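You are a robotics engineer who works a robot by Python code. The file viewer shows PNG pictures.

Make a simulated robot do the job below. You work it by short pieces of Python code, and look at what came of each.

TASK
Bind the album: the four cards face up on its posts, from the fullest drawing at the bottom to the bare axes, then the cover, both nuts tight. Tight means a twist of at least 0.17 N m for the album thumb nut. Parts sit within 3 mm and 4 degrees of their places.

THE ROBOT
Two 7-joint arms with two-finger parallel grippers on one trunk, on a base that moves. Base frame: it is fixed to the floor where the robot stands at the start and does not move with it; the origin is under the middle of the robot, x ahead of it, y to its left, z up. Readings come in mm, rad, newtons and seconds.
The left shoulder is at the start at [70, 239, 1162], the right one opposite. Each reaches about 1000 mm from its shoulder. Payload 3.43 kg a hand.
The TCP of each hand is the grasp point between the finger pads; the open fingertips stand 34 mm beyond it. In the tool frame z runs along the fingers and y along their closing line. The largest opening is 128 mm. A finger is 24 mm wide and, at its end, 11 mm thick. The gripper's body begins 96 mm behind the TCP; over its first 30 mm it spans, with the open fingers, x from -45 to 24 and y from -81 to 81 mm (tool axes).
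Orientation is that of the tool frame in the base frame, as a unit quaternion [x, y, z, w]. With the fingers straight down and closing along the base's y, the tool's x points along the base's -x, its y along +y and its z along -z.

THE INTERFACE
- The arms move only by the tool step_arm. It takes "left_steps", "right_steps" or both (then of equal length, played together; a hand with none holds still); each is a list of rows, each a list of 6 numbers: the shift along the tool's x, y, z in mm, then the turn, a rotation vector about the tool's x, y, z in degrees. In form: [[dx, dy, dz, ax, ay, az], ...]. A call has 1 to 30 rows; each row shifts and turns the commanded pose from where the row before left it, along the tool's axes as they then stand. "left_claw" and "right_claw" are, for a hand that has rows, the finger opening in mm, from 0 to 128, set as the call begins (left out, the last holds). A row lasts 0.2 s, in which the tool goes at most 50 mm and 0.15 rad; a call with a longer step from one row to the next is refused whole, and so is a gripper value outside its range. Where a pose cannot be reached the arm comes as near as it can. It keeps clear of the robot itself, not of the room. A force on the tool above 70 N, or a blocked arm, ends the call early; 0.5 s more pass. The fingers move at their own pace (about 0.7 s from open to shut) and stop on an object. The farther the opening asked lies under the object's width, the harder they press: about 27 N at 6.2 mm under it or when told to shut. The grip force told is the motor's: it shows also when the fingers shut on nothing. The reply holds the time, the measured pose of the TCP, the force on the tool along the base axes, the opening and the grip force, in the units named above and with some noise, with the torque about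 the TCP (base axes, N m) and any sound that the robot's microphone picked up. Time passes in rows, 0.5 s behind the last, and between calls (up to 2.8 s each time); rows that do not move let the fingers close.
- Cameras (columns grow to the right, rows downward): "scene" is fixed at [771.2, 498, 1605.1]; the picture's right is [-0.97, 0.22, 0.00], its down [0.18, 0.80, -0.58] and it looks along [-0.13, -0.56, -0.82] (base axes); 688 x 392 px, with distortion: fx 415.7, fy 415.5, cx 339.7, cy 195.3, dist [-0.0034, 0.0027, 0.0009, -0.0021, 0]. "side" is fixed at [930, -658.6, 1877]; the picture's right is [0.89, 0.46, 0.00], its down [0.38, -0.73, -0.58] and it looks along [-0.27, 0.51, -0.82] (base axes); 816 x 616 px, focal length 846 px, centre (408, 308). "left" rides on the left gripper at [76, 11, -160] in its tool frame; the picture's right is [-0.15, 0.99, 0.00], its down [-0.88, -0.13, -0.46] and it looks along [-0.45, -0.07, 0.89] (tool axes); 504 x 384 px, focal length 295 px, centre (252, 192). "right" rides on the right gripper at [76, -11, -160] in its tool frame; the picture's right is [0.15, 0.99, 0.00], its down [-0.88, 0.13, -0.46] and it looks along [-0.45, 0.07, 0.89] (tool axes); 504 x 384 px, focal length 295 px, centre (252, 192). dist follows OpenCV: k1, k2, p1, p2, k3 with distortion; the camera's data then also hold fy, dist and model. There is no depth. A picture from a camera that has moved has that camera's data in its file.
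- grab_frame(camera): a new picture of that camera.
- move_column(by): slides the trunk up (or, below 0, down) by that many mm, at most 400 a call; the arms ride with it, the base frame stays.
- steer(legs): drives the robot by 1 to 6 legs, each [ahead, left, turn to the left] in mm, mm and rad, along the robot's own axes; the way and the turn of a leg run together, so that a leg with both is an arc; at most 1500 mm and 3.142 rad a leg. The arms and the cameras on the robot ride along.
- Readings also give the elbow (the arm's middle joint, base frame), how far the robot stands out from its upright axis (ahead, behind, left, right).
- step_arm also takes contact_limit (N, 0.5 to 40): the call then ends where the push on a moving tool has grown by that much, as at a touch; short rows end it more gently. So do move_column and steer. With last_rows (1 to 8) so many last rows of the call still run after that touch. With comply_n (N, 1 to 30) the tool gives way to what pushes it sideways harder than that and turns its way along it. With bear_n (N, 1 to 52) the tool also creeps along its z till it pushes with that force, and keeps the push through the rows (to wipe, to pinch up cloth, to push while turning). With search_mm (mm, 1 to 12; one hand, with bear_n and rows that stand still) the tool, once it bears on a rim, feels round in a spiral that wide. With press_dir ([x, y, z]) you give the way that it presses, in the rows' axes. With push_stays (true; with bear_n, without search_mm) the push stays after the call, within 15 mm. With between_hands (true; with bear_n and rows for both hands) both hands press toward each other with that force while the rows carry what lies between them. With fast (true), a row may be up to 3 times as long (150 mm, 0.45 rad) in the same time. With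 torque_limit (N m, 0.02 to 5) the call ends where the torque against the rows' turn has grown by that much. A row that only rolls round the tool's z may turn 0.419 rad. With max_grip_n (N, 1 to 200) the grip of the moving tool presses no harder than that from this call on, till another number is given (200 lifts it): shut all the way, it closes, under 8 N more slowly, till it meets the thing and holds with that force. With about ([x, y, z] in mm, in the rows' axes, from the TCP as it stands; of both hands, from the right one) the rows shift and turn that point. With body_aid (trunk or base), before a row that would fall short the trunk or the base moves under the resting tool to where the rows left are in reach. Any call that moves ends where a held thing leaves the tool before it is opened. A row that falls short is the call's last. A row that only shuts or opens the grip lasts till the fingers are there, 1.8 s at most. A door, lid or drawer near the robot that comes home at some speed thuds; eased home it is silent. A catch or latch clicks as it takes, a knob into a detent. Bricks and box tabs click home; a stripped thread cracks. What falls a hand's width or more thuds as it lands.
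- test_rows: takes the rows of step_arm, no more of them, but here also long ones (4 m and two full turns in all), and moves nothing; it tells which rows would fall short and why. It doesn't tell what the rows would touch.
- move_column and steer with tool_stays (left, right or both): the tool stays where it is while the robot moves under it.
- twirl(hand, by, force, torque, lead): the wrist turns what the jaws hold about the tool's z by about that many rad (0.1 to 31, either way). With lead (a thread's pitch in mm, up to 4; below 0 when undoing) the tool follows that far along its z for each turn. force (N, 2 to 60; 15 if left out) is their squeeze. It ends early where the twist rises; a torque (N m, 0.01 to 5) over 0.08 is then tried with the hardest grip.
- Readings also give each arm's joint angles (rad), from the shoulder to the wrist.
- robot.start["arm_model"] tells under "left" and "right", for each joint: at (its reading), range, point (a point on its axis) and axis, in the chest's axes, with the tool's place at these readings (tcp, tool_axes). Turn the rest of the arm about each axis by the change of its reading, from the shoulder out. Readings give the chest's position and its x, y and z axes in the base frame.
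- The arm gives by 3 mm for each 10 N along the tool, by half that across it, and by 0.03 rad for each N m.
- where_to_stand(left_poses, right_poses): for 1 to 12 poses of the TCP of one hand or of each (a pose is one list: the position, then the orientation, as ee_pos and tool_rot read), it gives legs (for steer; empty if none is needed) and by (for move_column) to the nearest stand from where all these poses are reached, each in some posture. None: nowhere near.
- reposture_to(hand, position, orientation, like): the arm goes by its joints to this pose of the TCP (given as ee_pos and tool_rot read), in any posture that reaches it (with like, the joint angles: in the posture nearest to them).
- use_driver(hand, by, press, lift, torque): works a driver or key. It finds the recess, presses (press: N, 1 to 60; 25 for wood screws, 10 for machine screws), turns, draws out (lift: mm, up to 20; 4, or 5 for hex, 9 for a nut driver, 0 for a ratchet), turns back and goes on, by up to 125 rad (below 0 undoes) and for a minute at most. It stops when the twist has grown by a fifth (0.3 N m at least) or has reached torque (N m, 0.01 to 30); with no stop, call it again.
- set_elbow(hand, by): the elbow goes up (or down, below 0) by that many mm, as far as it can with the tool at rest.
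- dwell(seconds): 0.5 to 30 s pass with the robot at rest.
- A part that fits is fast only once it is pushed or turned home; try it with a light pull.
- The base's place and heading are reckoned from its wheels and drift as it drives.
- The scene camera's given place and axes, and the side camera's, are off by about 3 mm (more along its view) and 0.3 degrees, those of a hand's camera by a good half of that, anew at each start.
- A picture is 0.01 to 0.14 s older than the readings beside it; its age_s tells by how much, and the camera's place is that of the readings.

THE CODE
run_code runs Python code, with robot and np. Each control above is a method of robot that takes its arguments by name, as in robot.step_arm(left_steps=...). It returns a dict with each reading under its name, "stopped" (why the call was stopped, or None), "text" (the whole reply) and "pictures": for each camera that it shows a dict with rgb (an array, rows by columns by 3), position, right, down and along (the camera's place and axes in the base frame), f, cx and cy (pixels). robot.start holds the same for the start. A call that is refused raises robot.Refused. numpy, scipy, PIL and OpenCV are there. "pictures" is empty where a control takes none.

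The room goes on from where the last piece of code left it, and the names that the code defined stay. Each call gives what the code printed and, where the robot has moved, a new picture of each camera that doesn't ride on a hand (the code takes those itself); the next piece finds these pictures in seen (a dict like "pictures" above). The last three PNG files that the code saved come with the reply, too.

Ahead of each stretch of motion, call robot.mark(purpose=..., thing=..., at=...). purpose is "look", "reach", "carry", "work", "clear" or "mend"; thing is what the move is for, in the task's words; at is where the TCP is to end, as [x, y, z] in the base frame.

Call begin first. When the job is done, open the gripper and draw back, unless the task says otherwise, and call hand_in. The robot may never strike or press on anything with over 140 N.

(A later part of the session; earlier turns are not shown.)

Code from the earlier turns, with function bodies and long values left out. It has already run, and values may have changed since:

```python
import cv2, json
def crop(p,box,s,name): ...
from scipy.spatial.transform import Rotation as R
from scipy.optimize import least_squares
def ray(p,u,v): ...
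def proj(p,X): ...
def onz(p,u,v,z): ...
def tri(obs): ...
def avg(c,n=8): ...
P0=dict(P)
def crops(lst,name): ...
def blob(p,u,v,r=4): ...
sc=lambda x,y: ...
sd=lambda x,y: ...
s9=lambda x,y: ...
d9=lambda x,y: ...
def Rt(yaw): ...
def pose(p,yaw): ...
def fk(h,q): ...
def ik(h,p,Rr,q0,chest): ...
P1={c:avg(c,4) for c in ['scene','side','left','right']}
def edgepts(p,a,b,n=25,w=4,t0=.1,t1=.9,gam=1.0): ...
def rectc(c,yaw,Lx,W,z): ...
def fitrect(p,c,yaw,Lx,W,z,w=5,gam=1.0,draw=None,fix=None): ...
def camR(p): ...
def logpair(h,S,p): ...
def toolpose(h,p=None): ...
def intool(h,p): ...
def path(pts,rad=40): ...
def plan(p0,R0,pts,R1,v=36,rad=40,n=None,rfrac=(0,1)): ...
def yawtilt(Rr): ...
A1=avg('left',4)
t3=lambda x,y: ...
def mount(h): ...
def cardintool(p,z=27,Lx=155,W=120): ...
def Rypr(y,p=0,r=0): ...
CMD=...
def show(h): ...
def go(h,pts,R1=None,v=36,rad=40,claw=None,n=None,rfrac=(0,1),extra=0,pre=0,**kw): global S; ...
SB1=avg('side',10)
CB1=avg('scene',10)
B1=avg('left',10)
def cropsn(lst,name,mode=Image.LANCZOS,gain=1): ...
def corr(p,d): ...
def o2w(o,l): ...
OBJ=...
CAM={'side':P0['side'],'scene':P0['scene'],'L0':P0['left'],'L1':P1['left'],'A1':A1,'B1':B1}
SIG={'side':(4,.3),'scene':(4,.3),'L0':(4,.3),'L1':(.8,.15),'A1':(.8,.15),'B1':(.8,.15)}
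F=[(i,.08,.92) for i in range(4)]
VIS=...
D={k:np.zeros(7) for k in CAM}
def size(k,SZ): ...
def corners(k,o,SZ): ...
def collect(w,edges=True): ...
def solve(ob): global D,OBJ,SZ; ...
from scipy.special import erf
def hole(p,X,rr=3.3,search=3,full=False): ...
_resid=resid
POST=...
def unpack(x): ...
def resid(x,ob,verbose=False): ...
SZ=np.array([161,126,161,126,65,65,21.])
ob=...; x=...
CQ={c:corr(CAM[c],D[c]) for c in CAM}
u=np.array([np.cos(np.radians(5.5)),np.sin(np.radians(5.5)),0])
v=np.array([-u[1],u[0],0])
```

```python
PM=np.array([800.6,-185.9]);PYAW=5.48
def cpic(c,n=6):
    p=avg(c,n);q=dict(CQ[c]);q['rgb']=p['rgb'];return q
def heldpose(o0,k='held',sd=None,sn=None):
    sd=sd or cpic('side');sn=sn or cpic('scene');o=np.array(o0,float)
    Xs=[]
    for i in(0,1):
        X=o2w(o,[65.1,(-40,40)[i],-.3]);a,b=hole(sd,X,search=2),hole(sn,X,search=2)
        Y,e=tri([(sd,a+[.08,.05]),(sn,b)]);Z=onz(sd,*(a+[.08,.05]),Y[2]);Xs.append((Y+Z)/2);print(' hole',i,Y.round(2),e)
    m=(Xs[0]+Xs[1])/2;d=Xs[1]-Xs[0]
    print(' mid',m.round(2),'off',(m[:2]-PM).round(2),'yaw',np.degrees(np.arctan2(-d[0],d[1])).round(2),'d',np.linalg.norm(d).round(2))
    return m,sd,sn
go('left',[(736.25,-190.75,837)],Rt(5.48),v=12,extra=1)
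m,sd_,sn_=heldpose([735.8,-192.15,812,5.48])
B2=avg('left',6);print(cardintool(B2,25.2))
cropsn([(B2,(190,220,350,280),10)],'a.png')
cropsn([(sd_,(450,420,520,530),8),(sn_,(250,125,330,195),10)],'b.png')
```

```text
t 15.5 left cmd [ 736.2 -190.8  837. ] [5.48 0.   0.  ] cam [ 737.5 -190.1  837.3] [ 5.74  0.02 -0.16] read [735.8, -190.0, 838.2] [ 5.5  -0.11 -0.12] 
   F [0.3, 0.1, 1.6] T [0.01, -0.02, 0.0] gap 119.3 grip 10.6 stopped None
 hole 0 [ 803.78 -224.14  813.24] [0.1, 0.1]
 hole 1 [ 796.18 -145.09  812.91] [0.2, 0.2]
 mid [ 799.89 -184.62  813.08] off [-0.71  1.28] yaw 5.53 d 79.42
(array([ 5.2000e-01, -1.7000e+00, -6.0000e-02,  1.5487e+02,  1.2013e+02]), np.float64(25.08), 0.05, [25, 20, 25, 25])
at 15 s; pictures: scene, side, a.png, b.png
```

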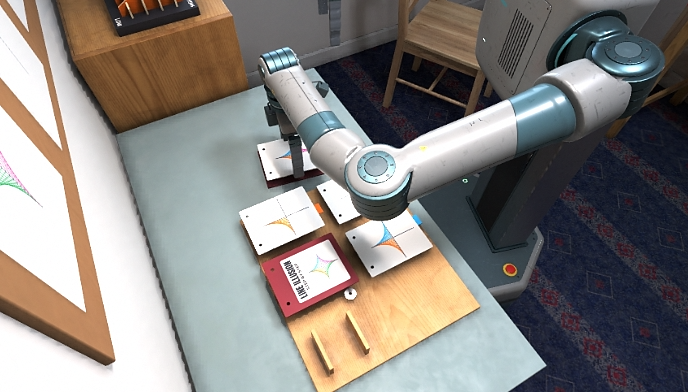

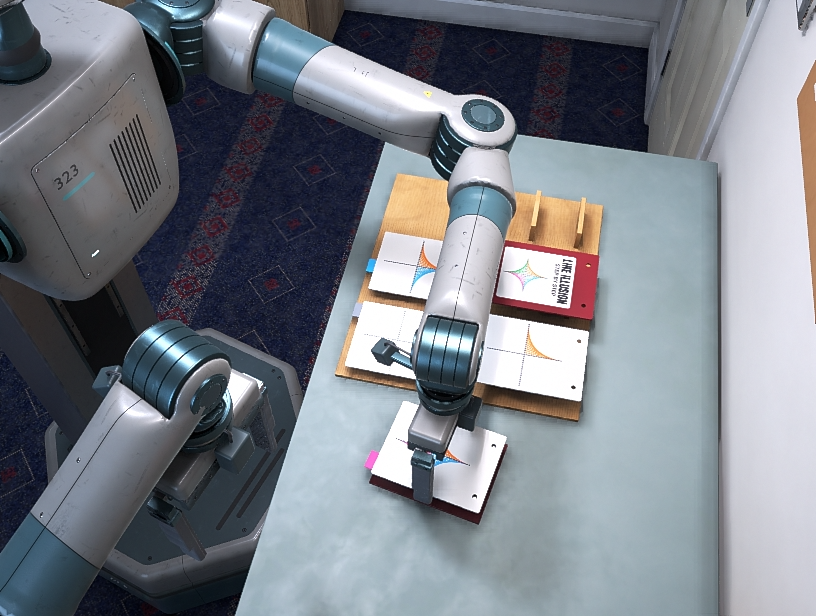

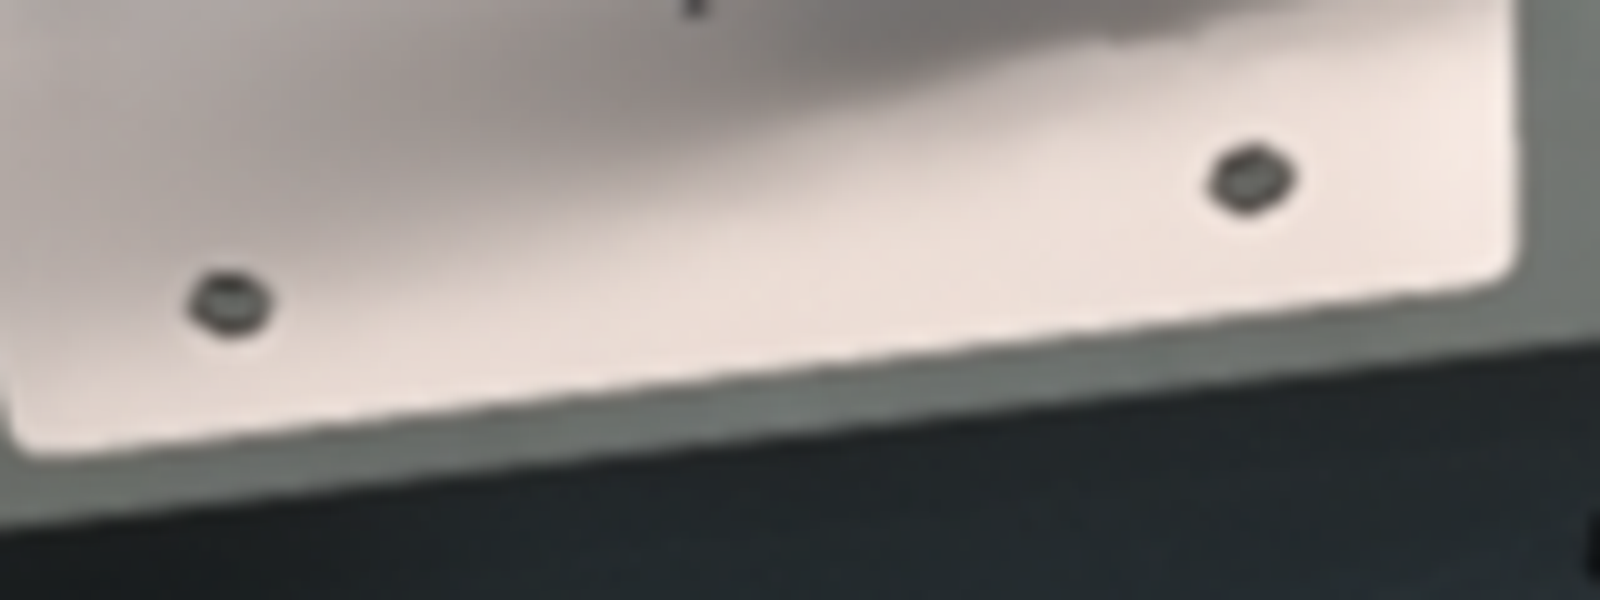

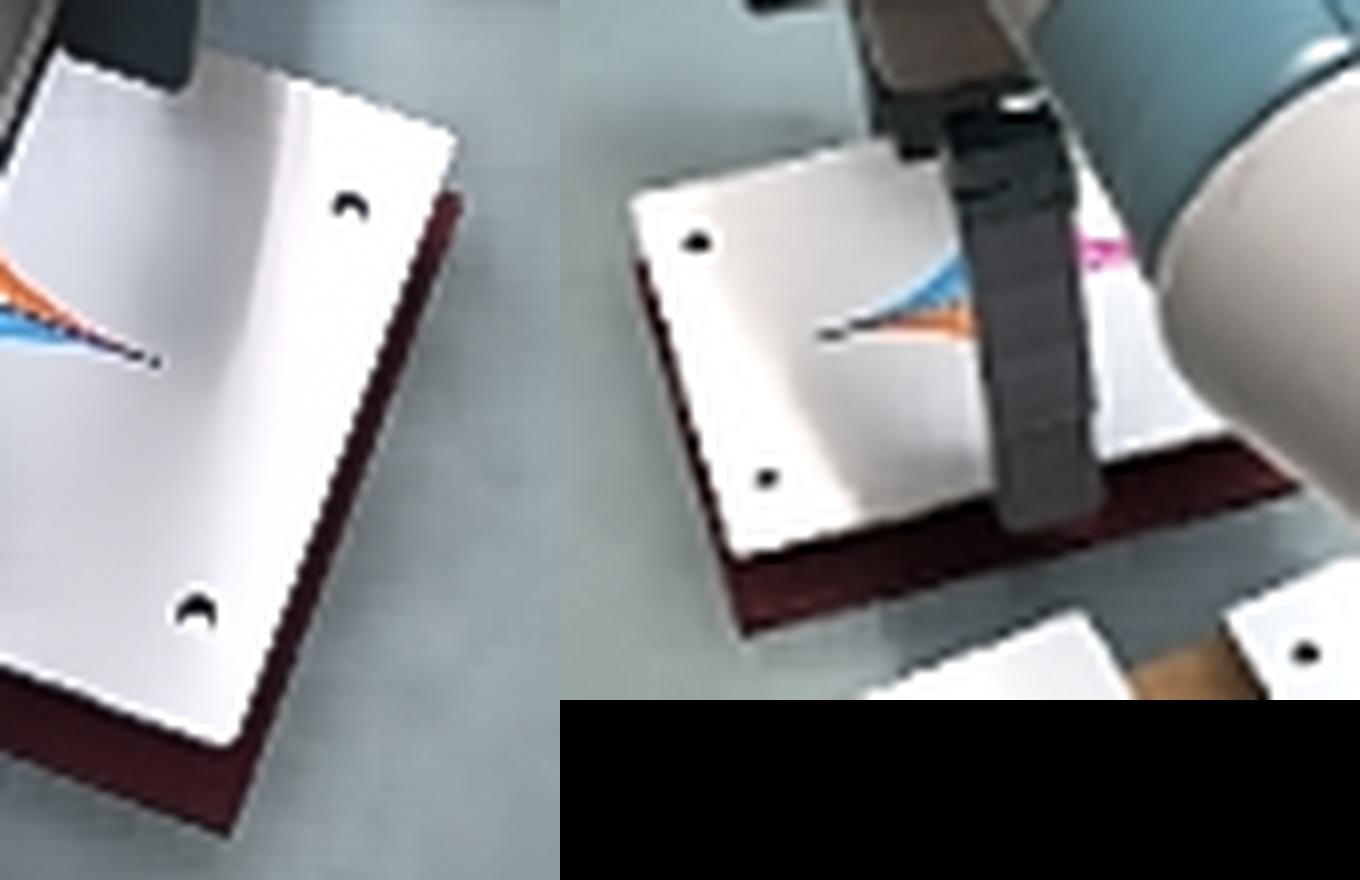

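```python
def edgepose(sd,sn,o0,LW=(155,120),verbose=False):
    o=np.array(o0,float);a_,b_=LW
    loc=[[a_/2,-b_/2,0],[a_/2,b_/2,0],[-a_/2,b_/2,0],[-a_/2,-b_/2,0]]
    for w in (3,1.5):
        ob=[];cs=o2w(o,loc)
        for q,bias,es in [(sd,.25,[(0,.06,.94),(1,.04,.3),(2,.1,.9),(3,.05,.3),(3,.65,.95)]),(sn,.13,[(0,.08,.92),(1,.05,.35),(3,.65,.94)])]:
            for i,t0,t1 in es:
                a,b=cs[i],cs[(i+1)%4];e=edgepts(q,proj(q,a+(b-a)*t0),proj(q,a+(b-a)*t1),n=int(50*(t1-t0)),w=w,t0=0,t1=1)
                if len(e):ob.append((q,bias,i,e))
        def f(o):
            r=[]
            for q,bias,i,m in ob:
                c=proj(q,o2w(o,loc));a,b=c[i],c[(i+1)%4];n=np.array([a[1]-b[1],b[0]-a[0]]);n/=np.linalg.norm(n)
                if n@(a-c.mean(0))<0:n=-n
                r.append((m-a)@n-bias)
            return r
        o=least_squares(lambda o:np.concatenate(f(o)),o,loss='cauchy',f_scale=.3).x
    if verbose:print([np.median(r).round(2) for r in f(o)])
    return o.round(2),o2w(o,[65.1,0,0]).round(2)
def wp(c,p): q=dict(CQ[c]);q['rgb']=p['rgb'];return q
print(edgepose(wp('side',SB1),wp('scene',CB1),OBJ['held'],verbose=True))
print(edgepose(sd_,sn_,[735.8,-192.15,812,5.48],verbose=True))
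def cmdcam(h,p,pose=None):
    x,Rr=pose or CMD[h];t,M=mount(h);q=dict(p);q['position']=x+Rr.apply(t);q['right'],q['down'],q['along']=(Rr.as_matrix()@M).T;return q
b1=cmdcam('left',B1,(np.array([704.5,-194.7,848]),Rt(5.5)));b2=cmdcam('left',B2)
X=o2w(OBJ['axes'],[65.1,-40,-.3])
for q in(b1,b2):print((onz(q,*hole(q,X),X[2])-X).round(2),hole(q,X,full=True))
T=intool('left',B2);print(hole(T,[-64.5,-41.7,25.1],full=True))
```

```text
[np.float64(0.12), np.float64(-0.04), np.float64(0.13), np.float64(-0.07), np.float64(0.06), np.float64(-0.01), np.float64(0.06), np.float64(-0.04)]
(array([ 703.95, -196.18,  822.53,    5.5 ]), array([ 768.75, -189.94,  822.53]))
[np.float64(0.17), np.float64(-0.02), np.float64(0.12), np.float64(-0.07), np.float64(0.06), np.float64(-1.01), np.float64(0.06), np.float64(-0.01)]
(array([ 735.4 , -191.4 ,  811.76,    5.46]), array([ 800.2 , -185.21,  811.76]))
[ 0.13 -0.82  0.  ] [436.6900301  113.97417717   3.03613292   1.25354607]
[ 0.28 -1.64  0.  ] [451.30478143  64.50049755   3.07718419   1.25363657]
[212.49099508 249.94089189   3.27892379   0.86473859]
at 15 s; pictures: none, as the robot has not moved
```

```python
go('left',[(736.5,-191.55,835)],Rt(5.49),n=2)
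sd_,sn_=cpic('side'),cpic('scene');print(edgepose(sd_,sn_,[735.8,-192.15,810,5.48],verbose=True))
B3=avg('left',6);q=cmdcam('left',B3);print((onz(q,*hole(q,X),X[2])-X).round(2))
cropsn([(B3,(190,220,350,280),10)],'a.png')
cropsn([(sd_,(460,430,515,510),12),(sn_,(250,135,300,190),16)],'b.png')
```

```text
t 16.1 left cmd [ 736.5 -191.6  835. ] [5.49 0.   0.  ] cam [ 736.8 -190.6  837.9] [ 5.59 -0.02 -0.07] read [737.4, -190.5, 838.3] [ 5.5  -0.11 -0.12] 
   F [0.0, -0.2, -0.8] T [-0.04, -0.01, 0.04] gap 119.3 grip 10.3 stopped None
[np.float64(-0.03), np.float64(0.02), np.float64(-0.17), np.float64(-0.08), np.float64(0.02), np.float64(-0.41), np.float64(-0.03), np.float64(0.1)]
(array([ 736.41, -191.78,  811.  ,    5.53]), array([ 801.21, -185.51,  811.  ]))
[-0.76 -2.49  0.  ]
at 16 s; pictures: scene, side, a.png, b.png
```

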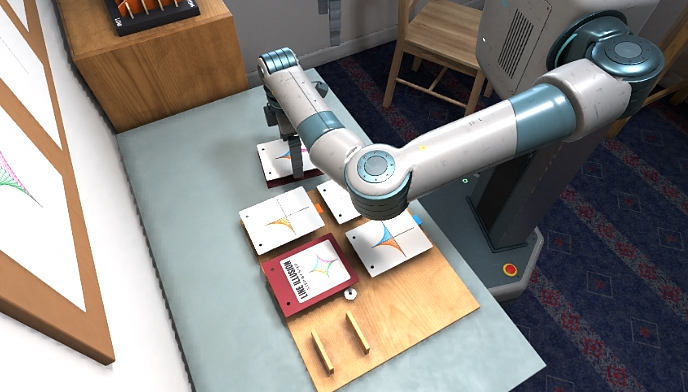

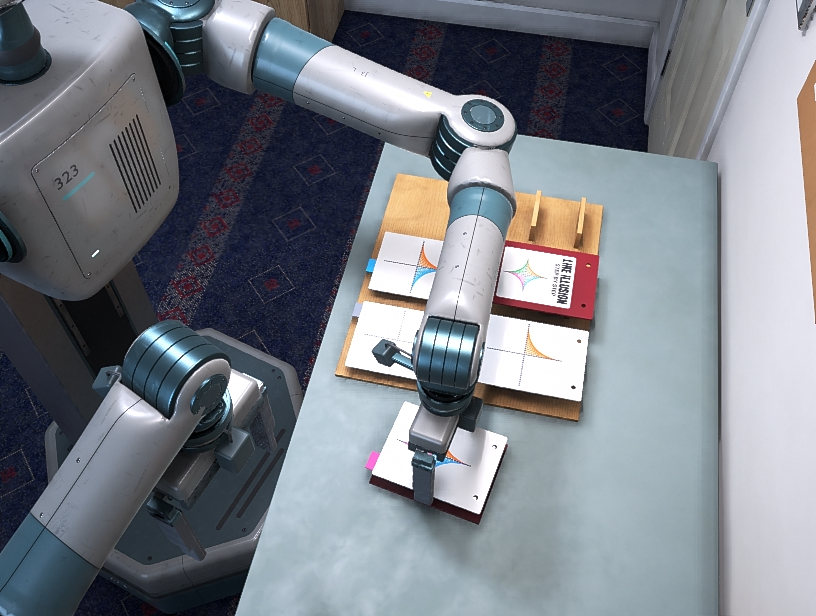

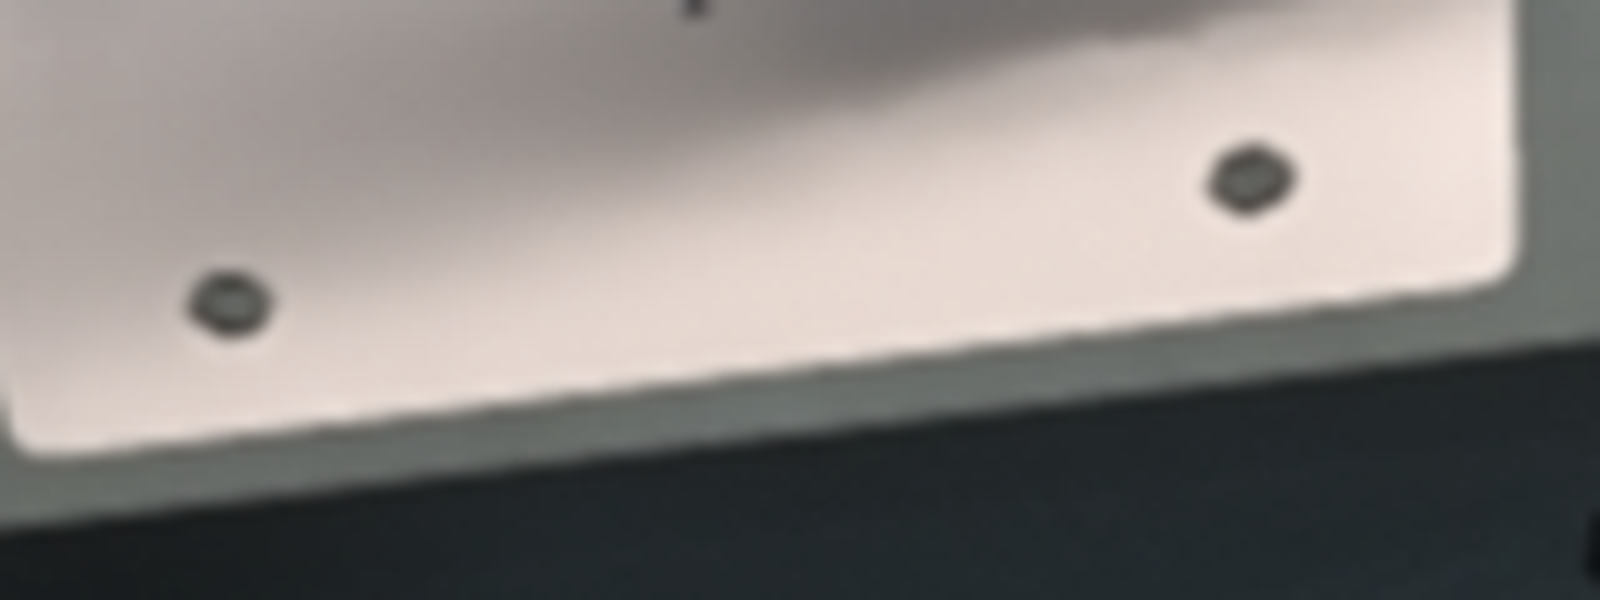

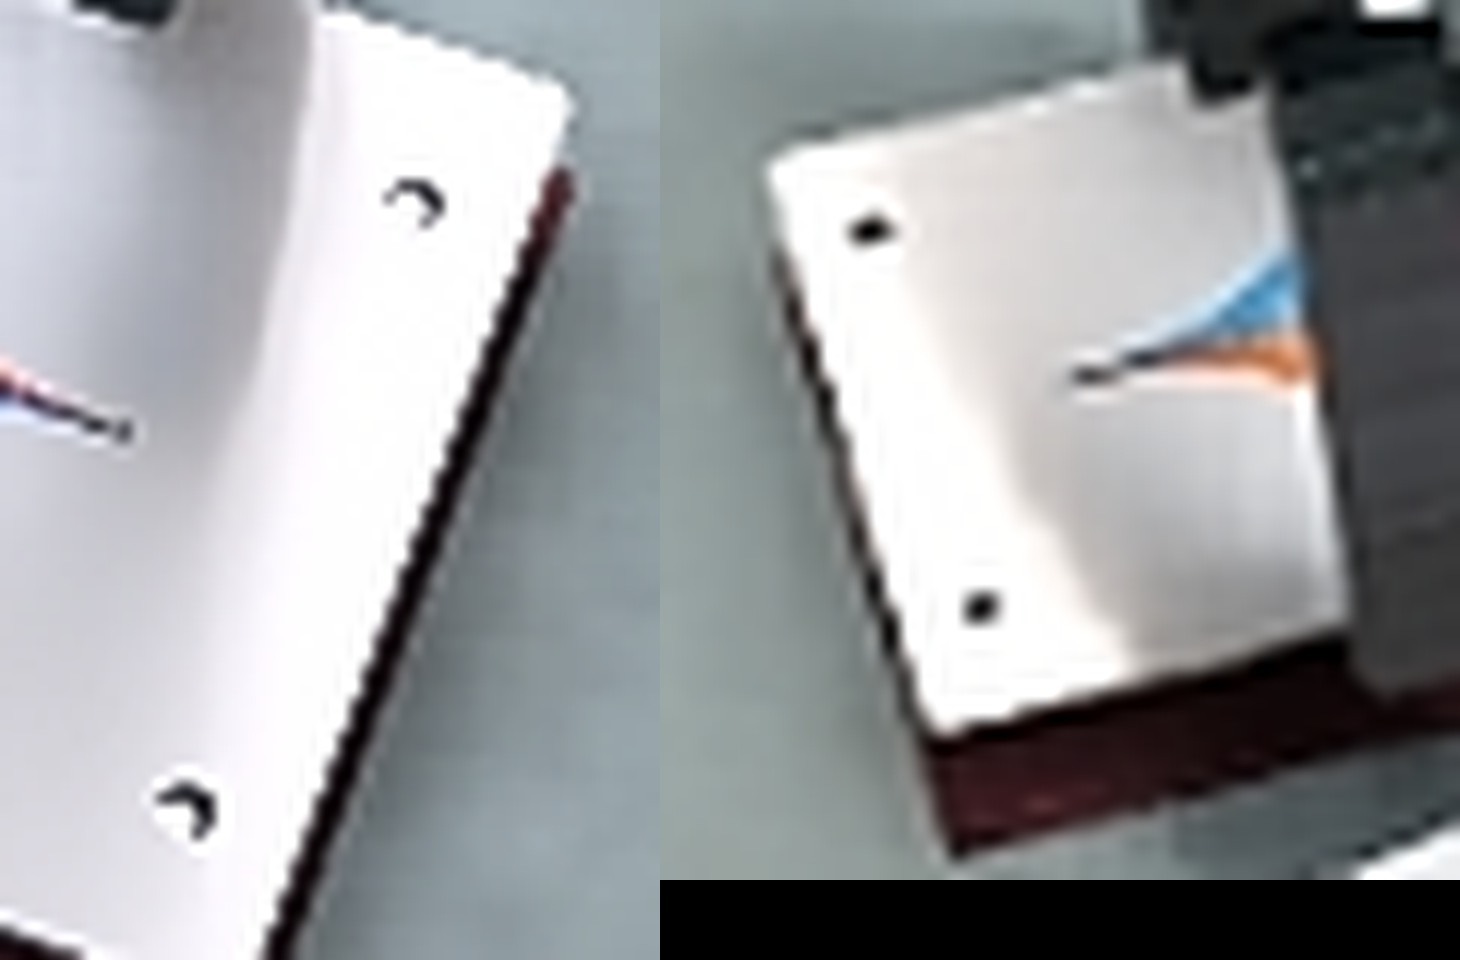

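```python
def check(z,o=None,LW=(155,120),zt=25.2):
    global sd_,sn_,BL
    sd_,sn_=cpic('side'),cpic('scene');o,m=edgepose(sd_,sn_,o or [735.8,-192.15,z,5.48],LW);print('edge pose',o,'hole mid off',(m[:2]+.1-PM).round(2))
    BL=avg('left',6);print('in tool',cardintool(BL,zt,*LW))
    cropsn([(BL,(190,220,350,280),8)],'a.png')
    cropsn([(sd_,(460,430,515,515),10),(sn_,(250,135,315,195),14)],'b.png')
    return o,m
np.set_printoptions(suppress=True)
go('left',[(736.3,-191.6,832)],n=3,extra=2)
check(808);
```

```text
t 17.1 left cmd [ 736.3 -191.6  832. ] [5.49 0.   0.  ] cam [ 737.8 -189.9  833.8] [ 5.52 -0.23  0.12] read [737.2, -192.6, 834.0] [ 5.5  -0.23  0.1 ] 
   F [-1.2, -0.3, 2.4] T [0.06, -0.1, -0.01] gap 119.3 grip 10.5 stopped None
   ['left_mean force: [-1.02, -0.32, 2.04]', 'right_mean force: [-0.04, -0.02, 0.27]']
edge pose [ 736.34 -192.77  808.25    5.8 ] hole mid off [ 0.61 -0.19]
in tool (array([  0.3 ,  -1.66,  -0.03, 155.32, 119.68]), np.float64(24.57), 0.07, [25, 21, 25, 25])
at 17 s; pictures: scene, side, a.png, b.png
```

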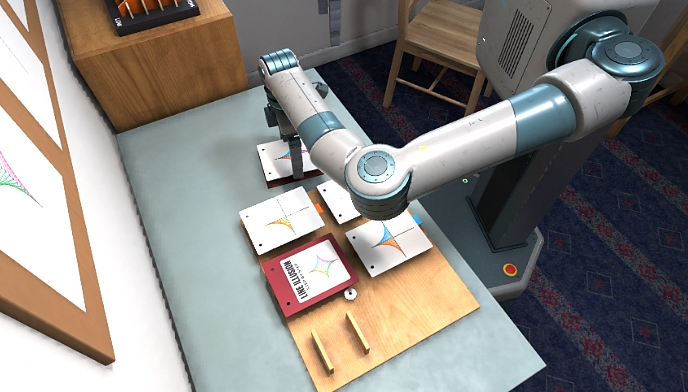

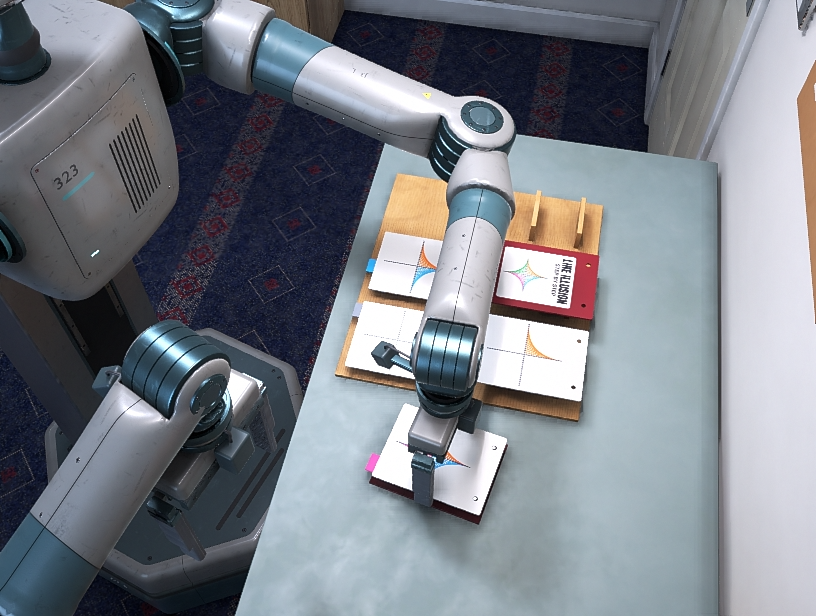

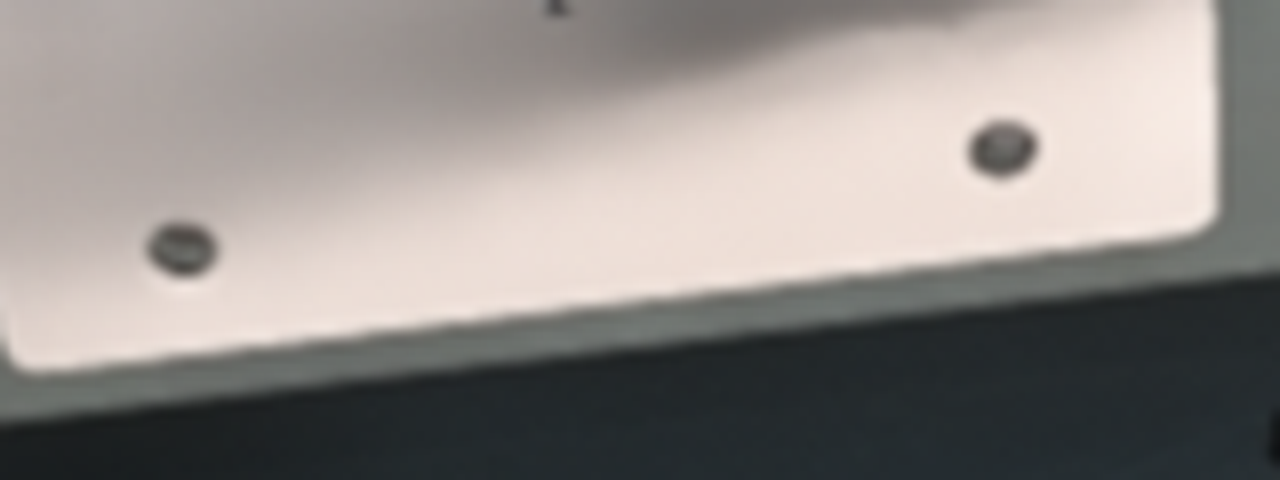

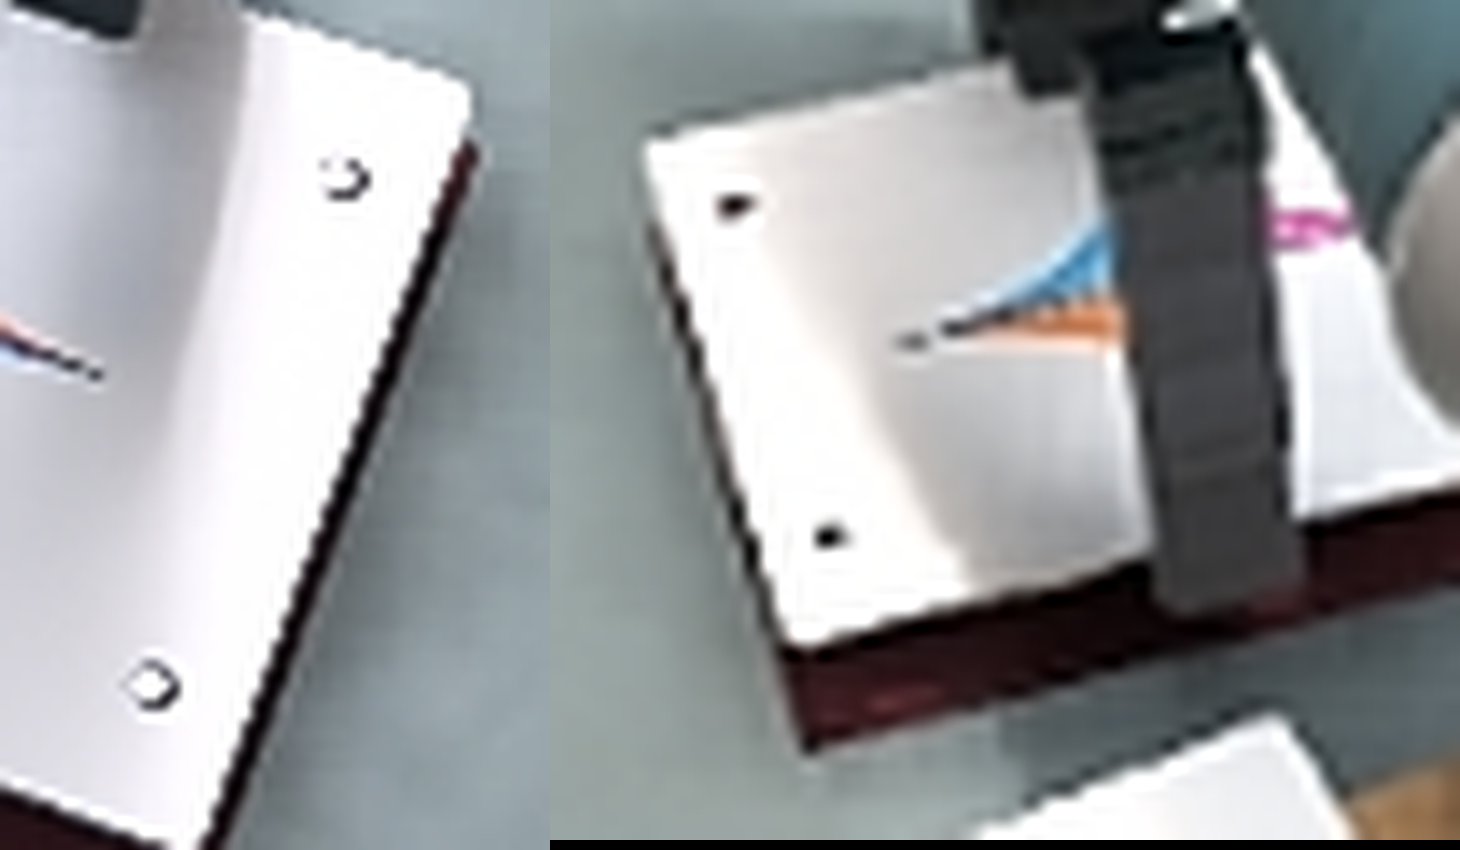

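```python
go('left',[(735.4,-191.65,832)],n=2,extra=2)
check(807);
```

```text
t 18.0 left cmd [ 735.4 -191.6  832. ] [5.49 0.   0.  ] cam [ 736.2 -192.4  833.1] [ 5.6  -0.02 -0.08] read [736.5, -191.9, 833.6] [ 5.62  0.01 -0.11] 
   F [0.5, 0.0, -0.1] T [-0.01, 0.02, -0.02] gap 119.3 grip 10.2 stopped None
   ['left_mean force: [0.15, 0.06, -0.03]', 'right_mean force: [-0.18, 0.22, 0.19]']
edge pose [ 735.59 -192.95  807.29    5.69] hole mid off [-0.14 -0.49]
in tool (array([  0.29,  -1.63,  -0.03, 155.36, 119.64]), np.float64(24.49), 0.06, [25, 21, 25, 25])
at 18 s; pictures: scene, side, a.png, b.png
```

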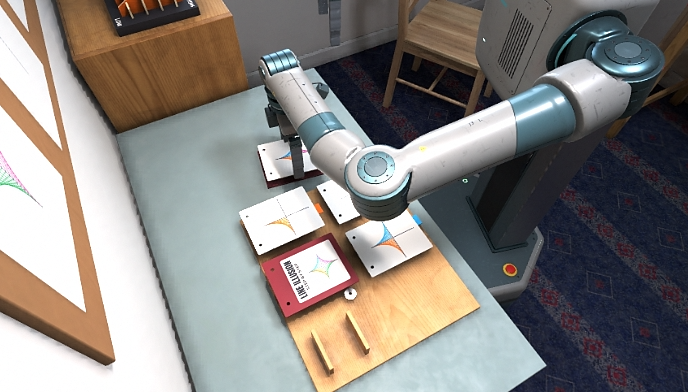

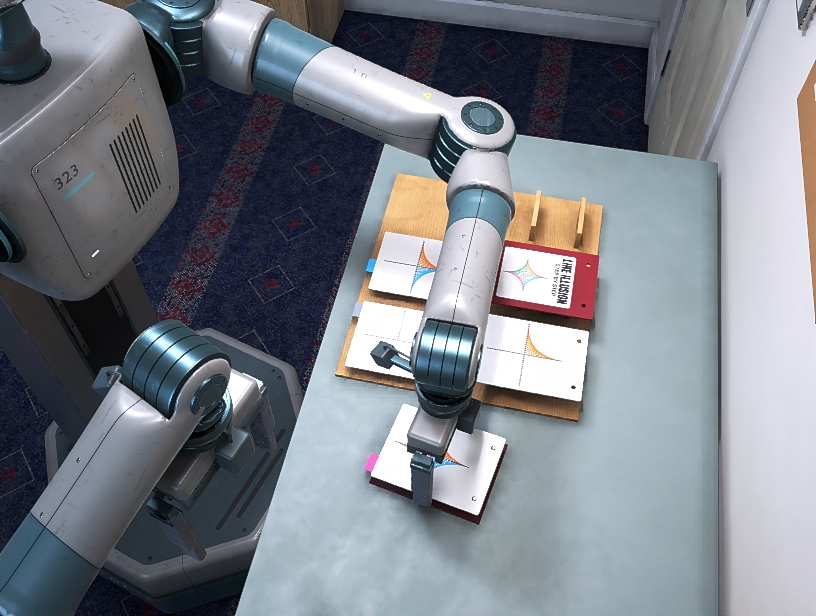

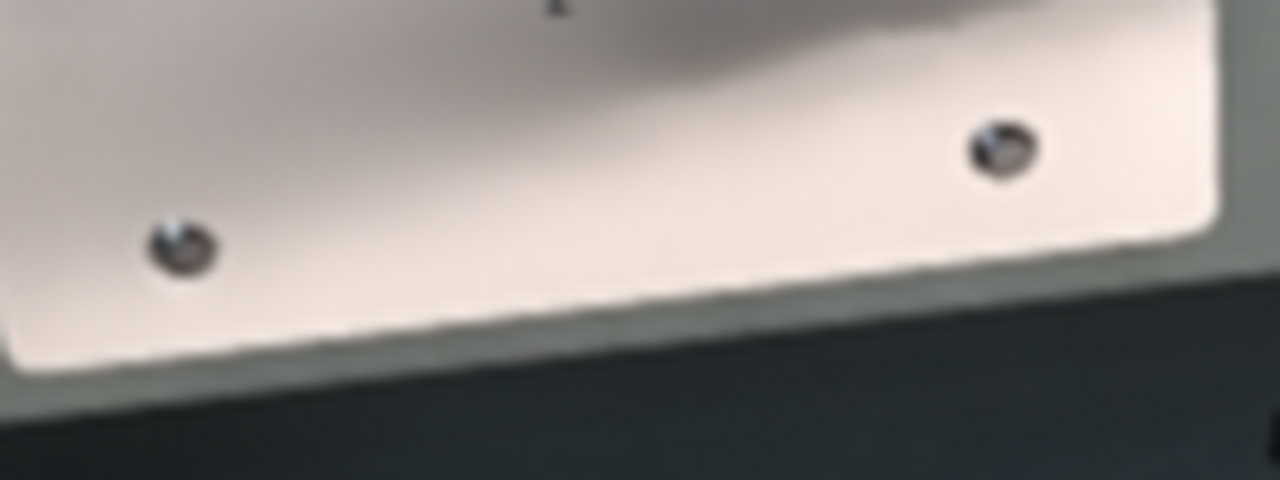

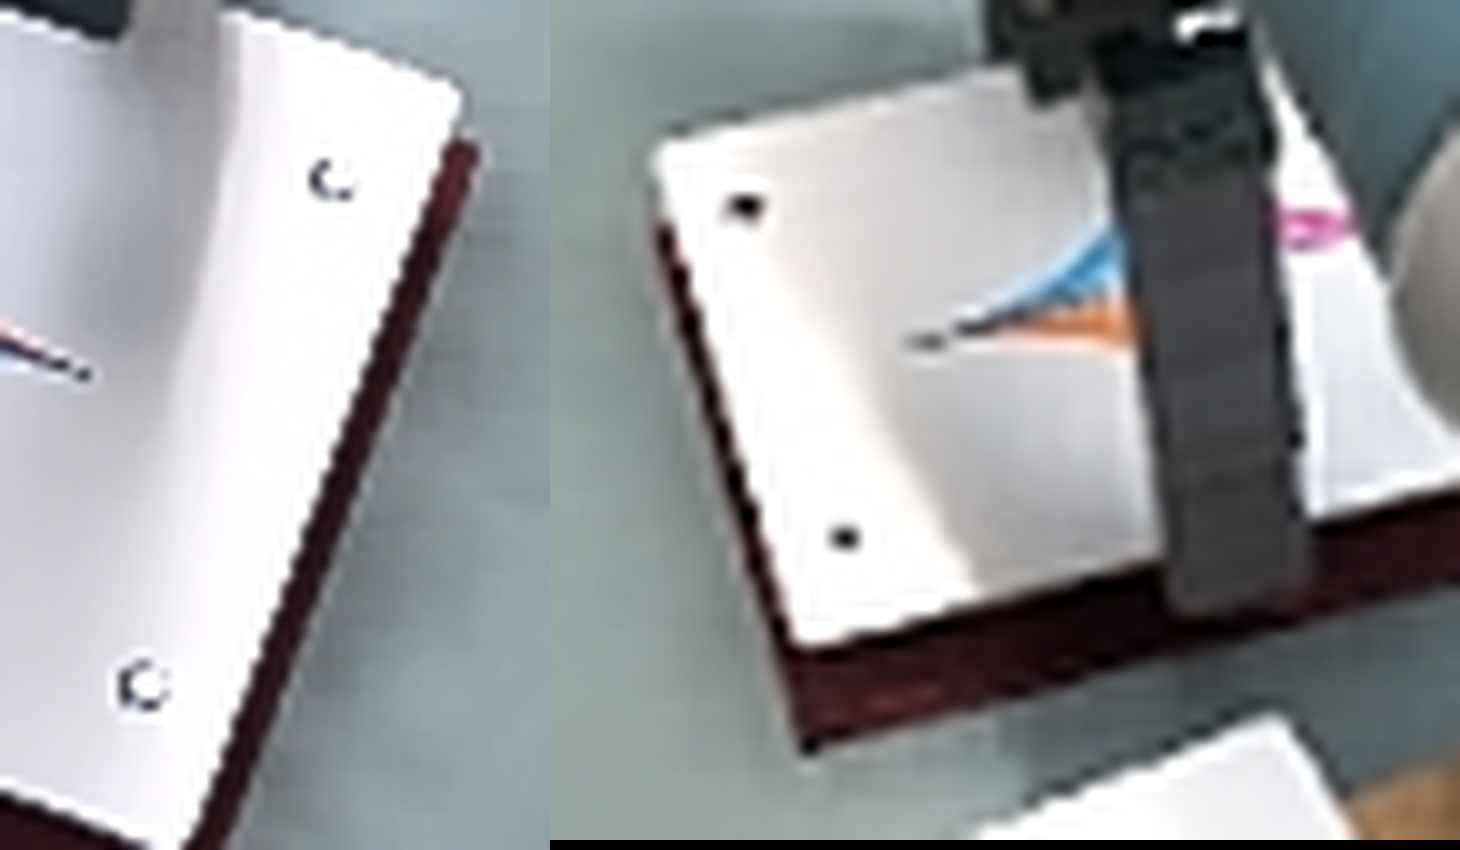

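```python
go('left',[(735.6,-191.5,828),(735.6,-191.5,815)],v=3,rad=2,contact_limit=3)
check(793);
```

```text
t 20.3 left cmd [ 735.6 -191.5  815. ] [5.49 0.   0.  ] cam [ 738.  -192.   819.6] [ 5.53 -0.05 -0.03] read [736.9, -192.9, 818.9] [5.62 0.   0.  ] 
   F [-0.2, -1.1, 0.0] T [-0.01, -0.01, 0.01] gap 119.5 grip 9.8 stopped stopped in row 8 (left hand): the force on the tool changed by as much as was asked; the commanded pose now lies on the row's line, as far along as the tool got
   ["stopped in row 8 (left hand): the force on the tool changed by as much as was asked; the commanded pose now lies on the row's line, as far along as the tool got"]
edge pose [ 735.65 -194.1   793.52    5.59] hole mid off [-0.06 -1.76]
in tool (array([  0.29,  -1.72,   0.06, 155.4 , 119.6 ]), np.float64(24.5), 0.09, [25, 23, 25, 25])
at 20 s; pictures: scene, side, a.png, b.png
```

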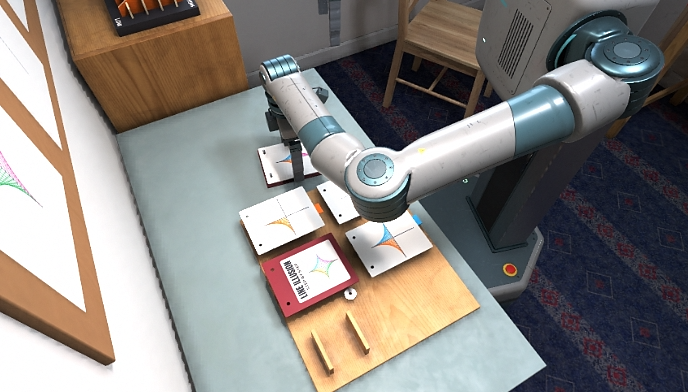

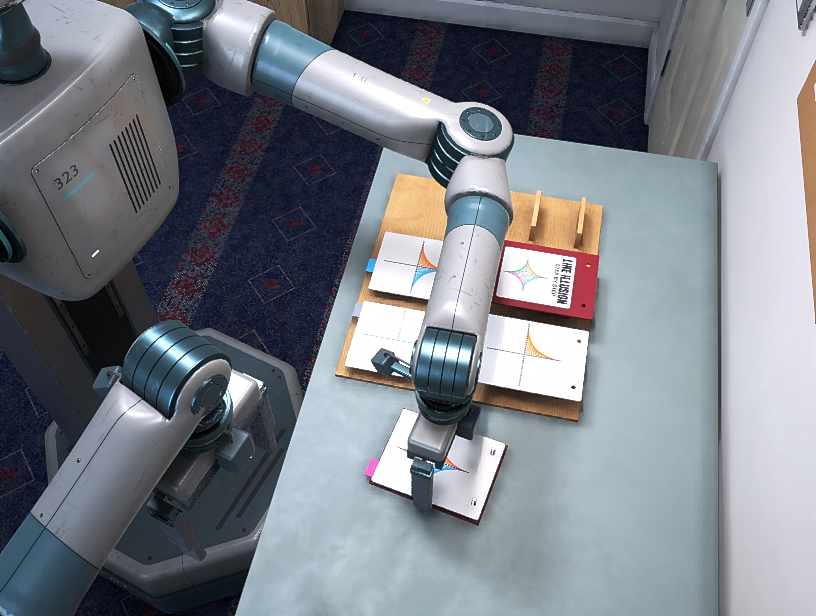

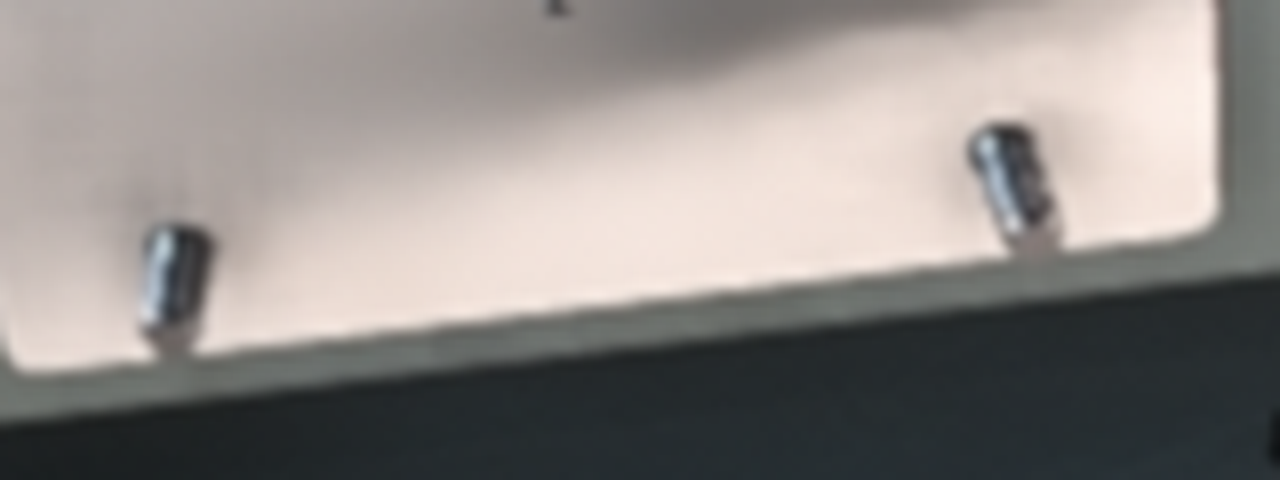

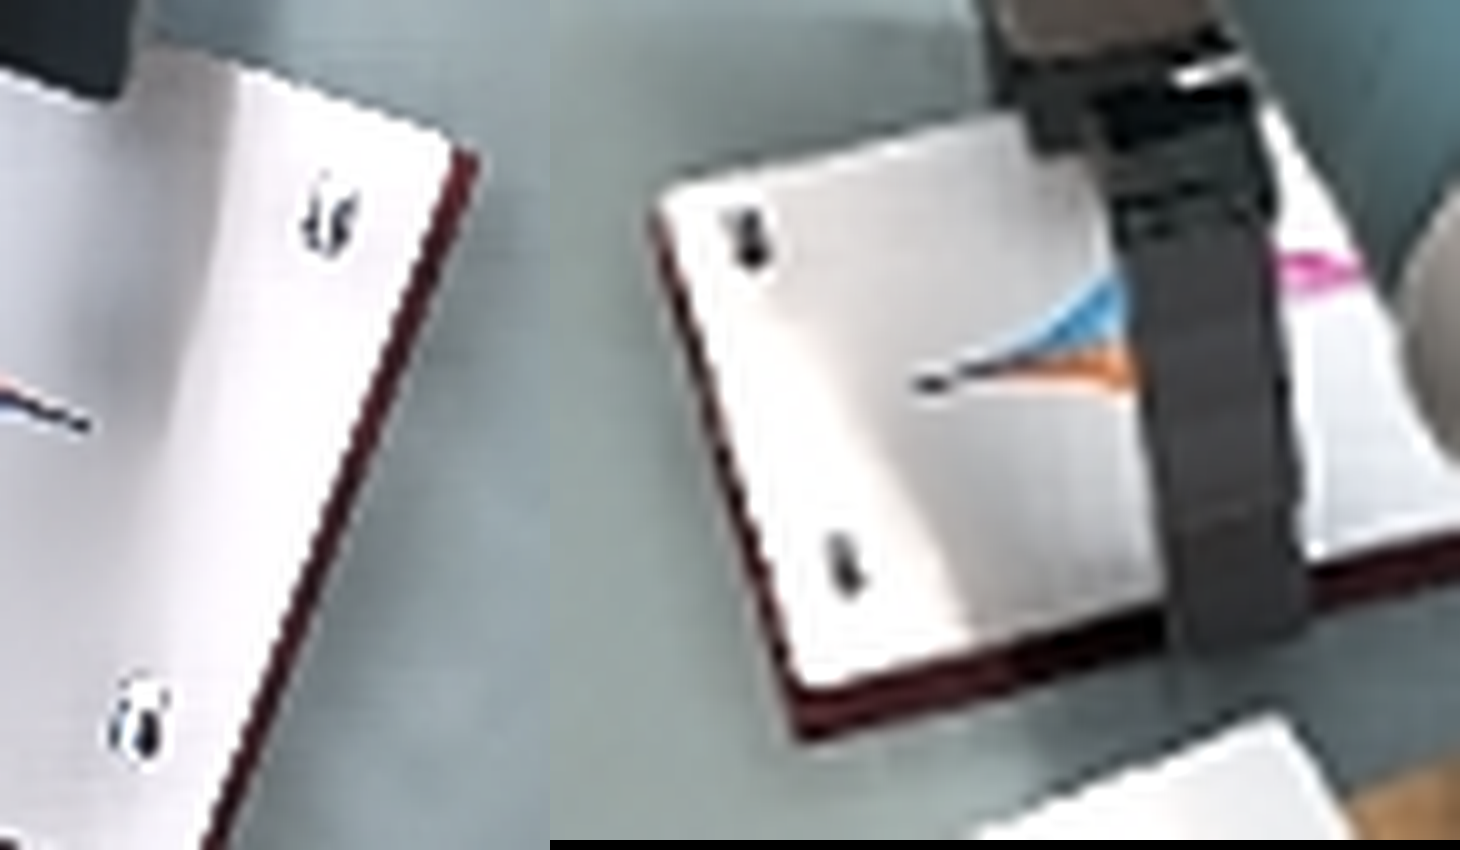

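```python
CMD['left']=(np.array([735.6,-191.5,818.8]),CMD['left'][1])
robot.mark(purpose='clear',thing='card with the fullest drawing',at=[735.6,-191.5,818.8])
S=robot.step_arm(left_steps=[[0]*6],left_claw=128);show('left')
C1=avg('left',6);crop(C1,(0,0,504,300),3,'a.png');print(cardintool(C1,32))
```

```text
t 20.8 left cmd [ 735.6 -191.5  818.8] [5.49 0.   0.  ] cam [ 735.7 -192.5  818.9] [ 5.62 -0.01  0.18] read [736.9, -193.3, 818.9] [5.5  0.11 0.12] 
   F [-0.3, -0.2, 0.8] T [0.05, 0.0, 0.0] gap 127.7 grip 0.0 stopped None
   ['left_mean force: [0.0, 0.21, 0.28]', 'right_mean force: [0.24, -0.33, -0.44]']
(array([  0.32,  -0.63,  -0.38, 154.97, 120.04]), np.float64(29.9), 0.04, [25, 25, 25, 25])
at 21 s; pictures: scene, side, a.png
```

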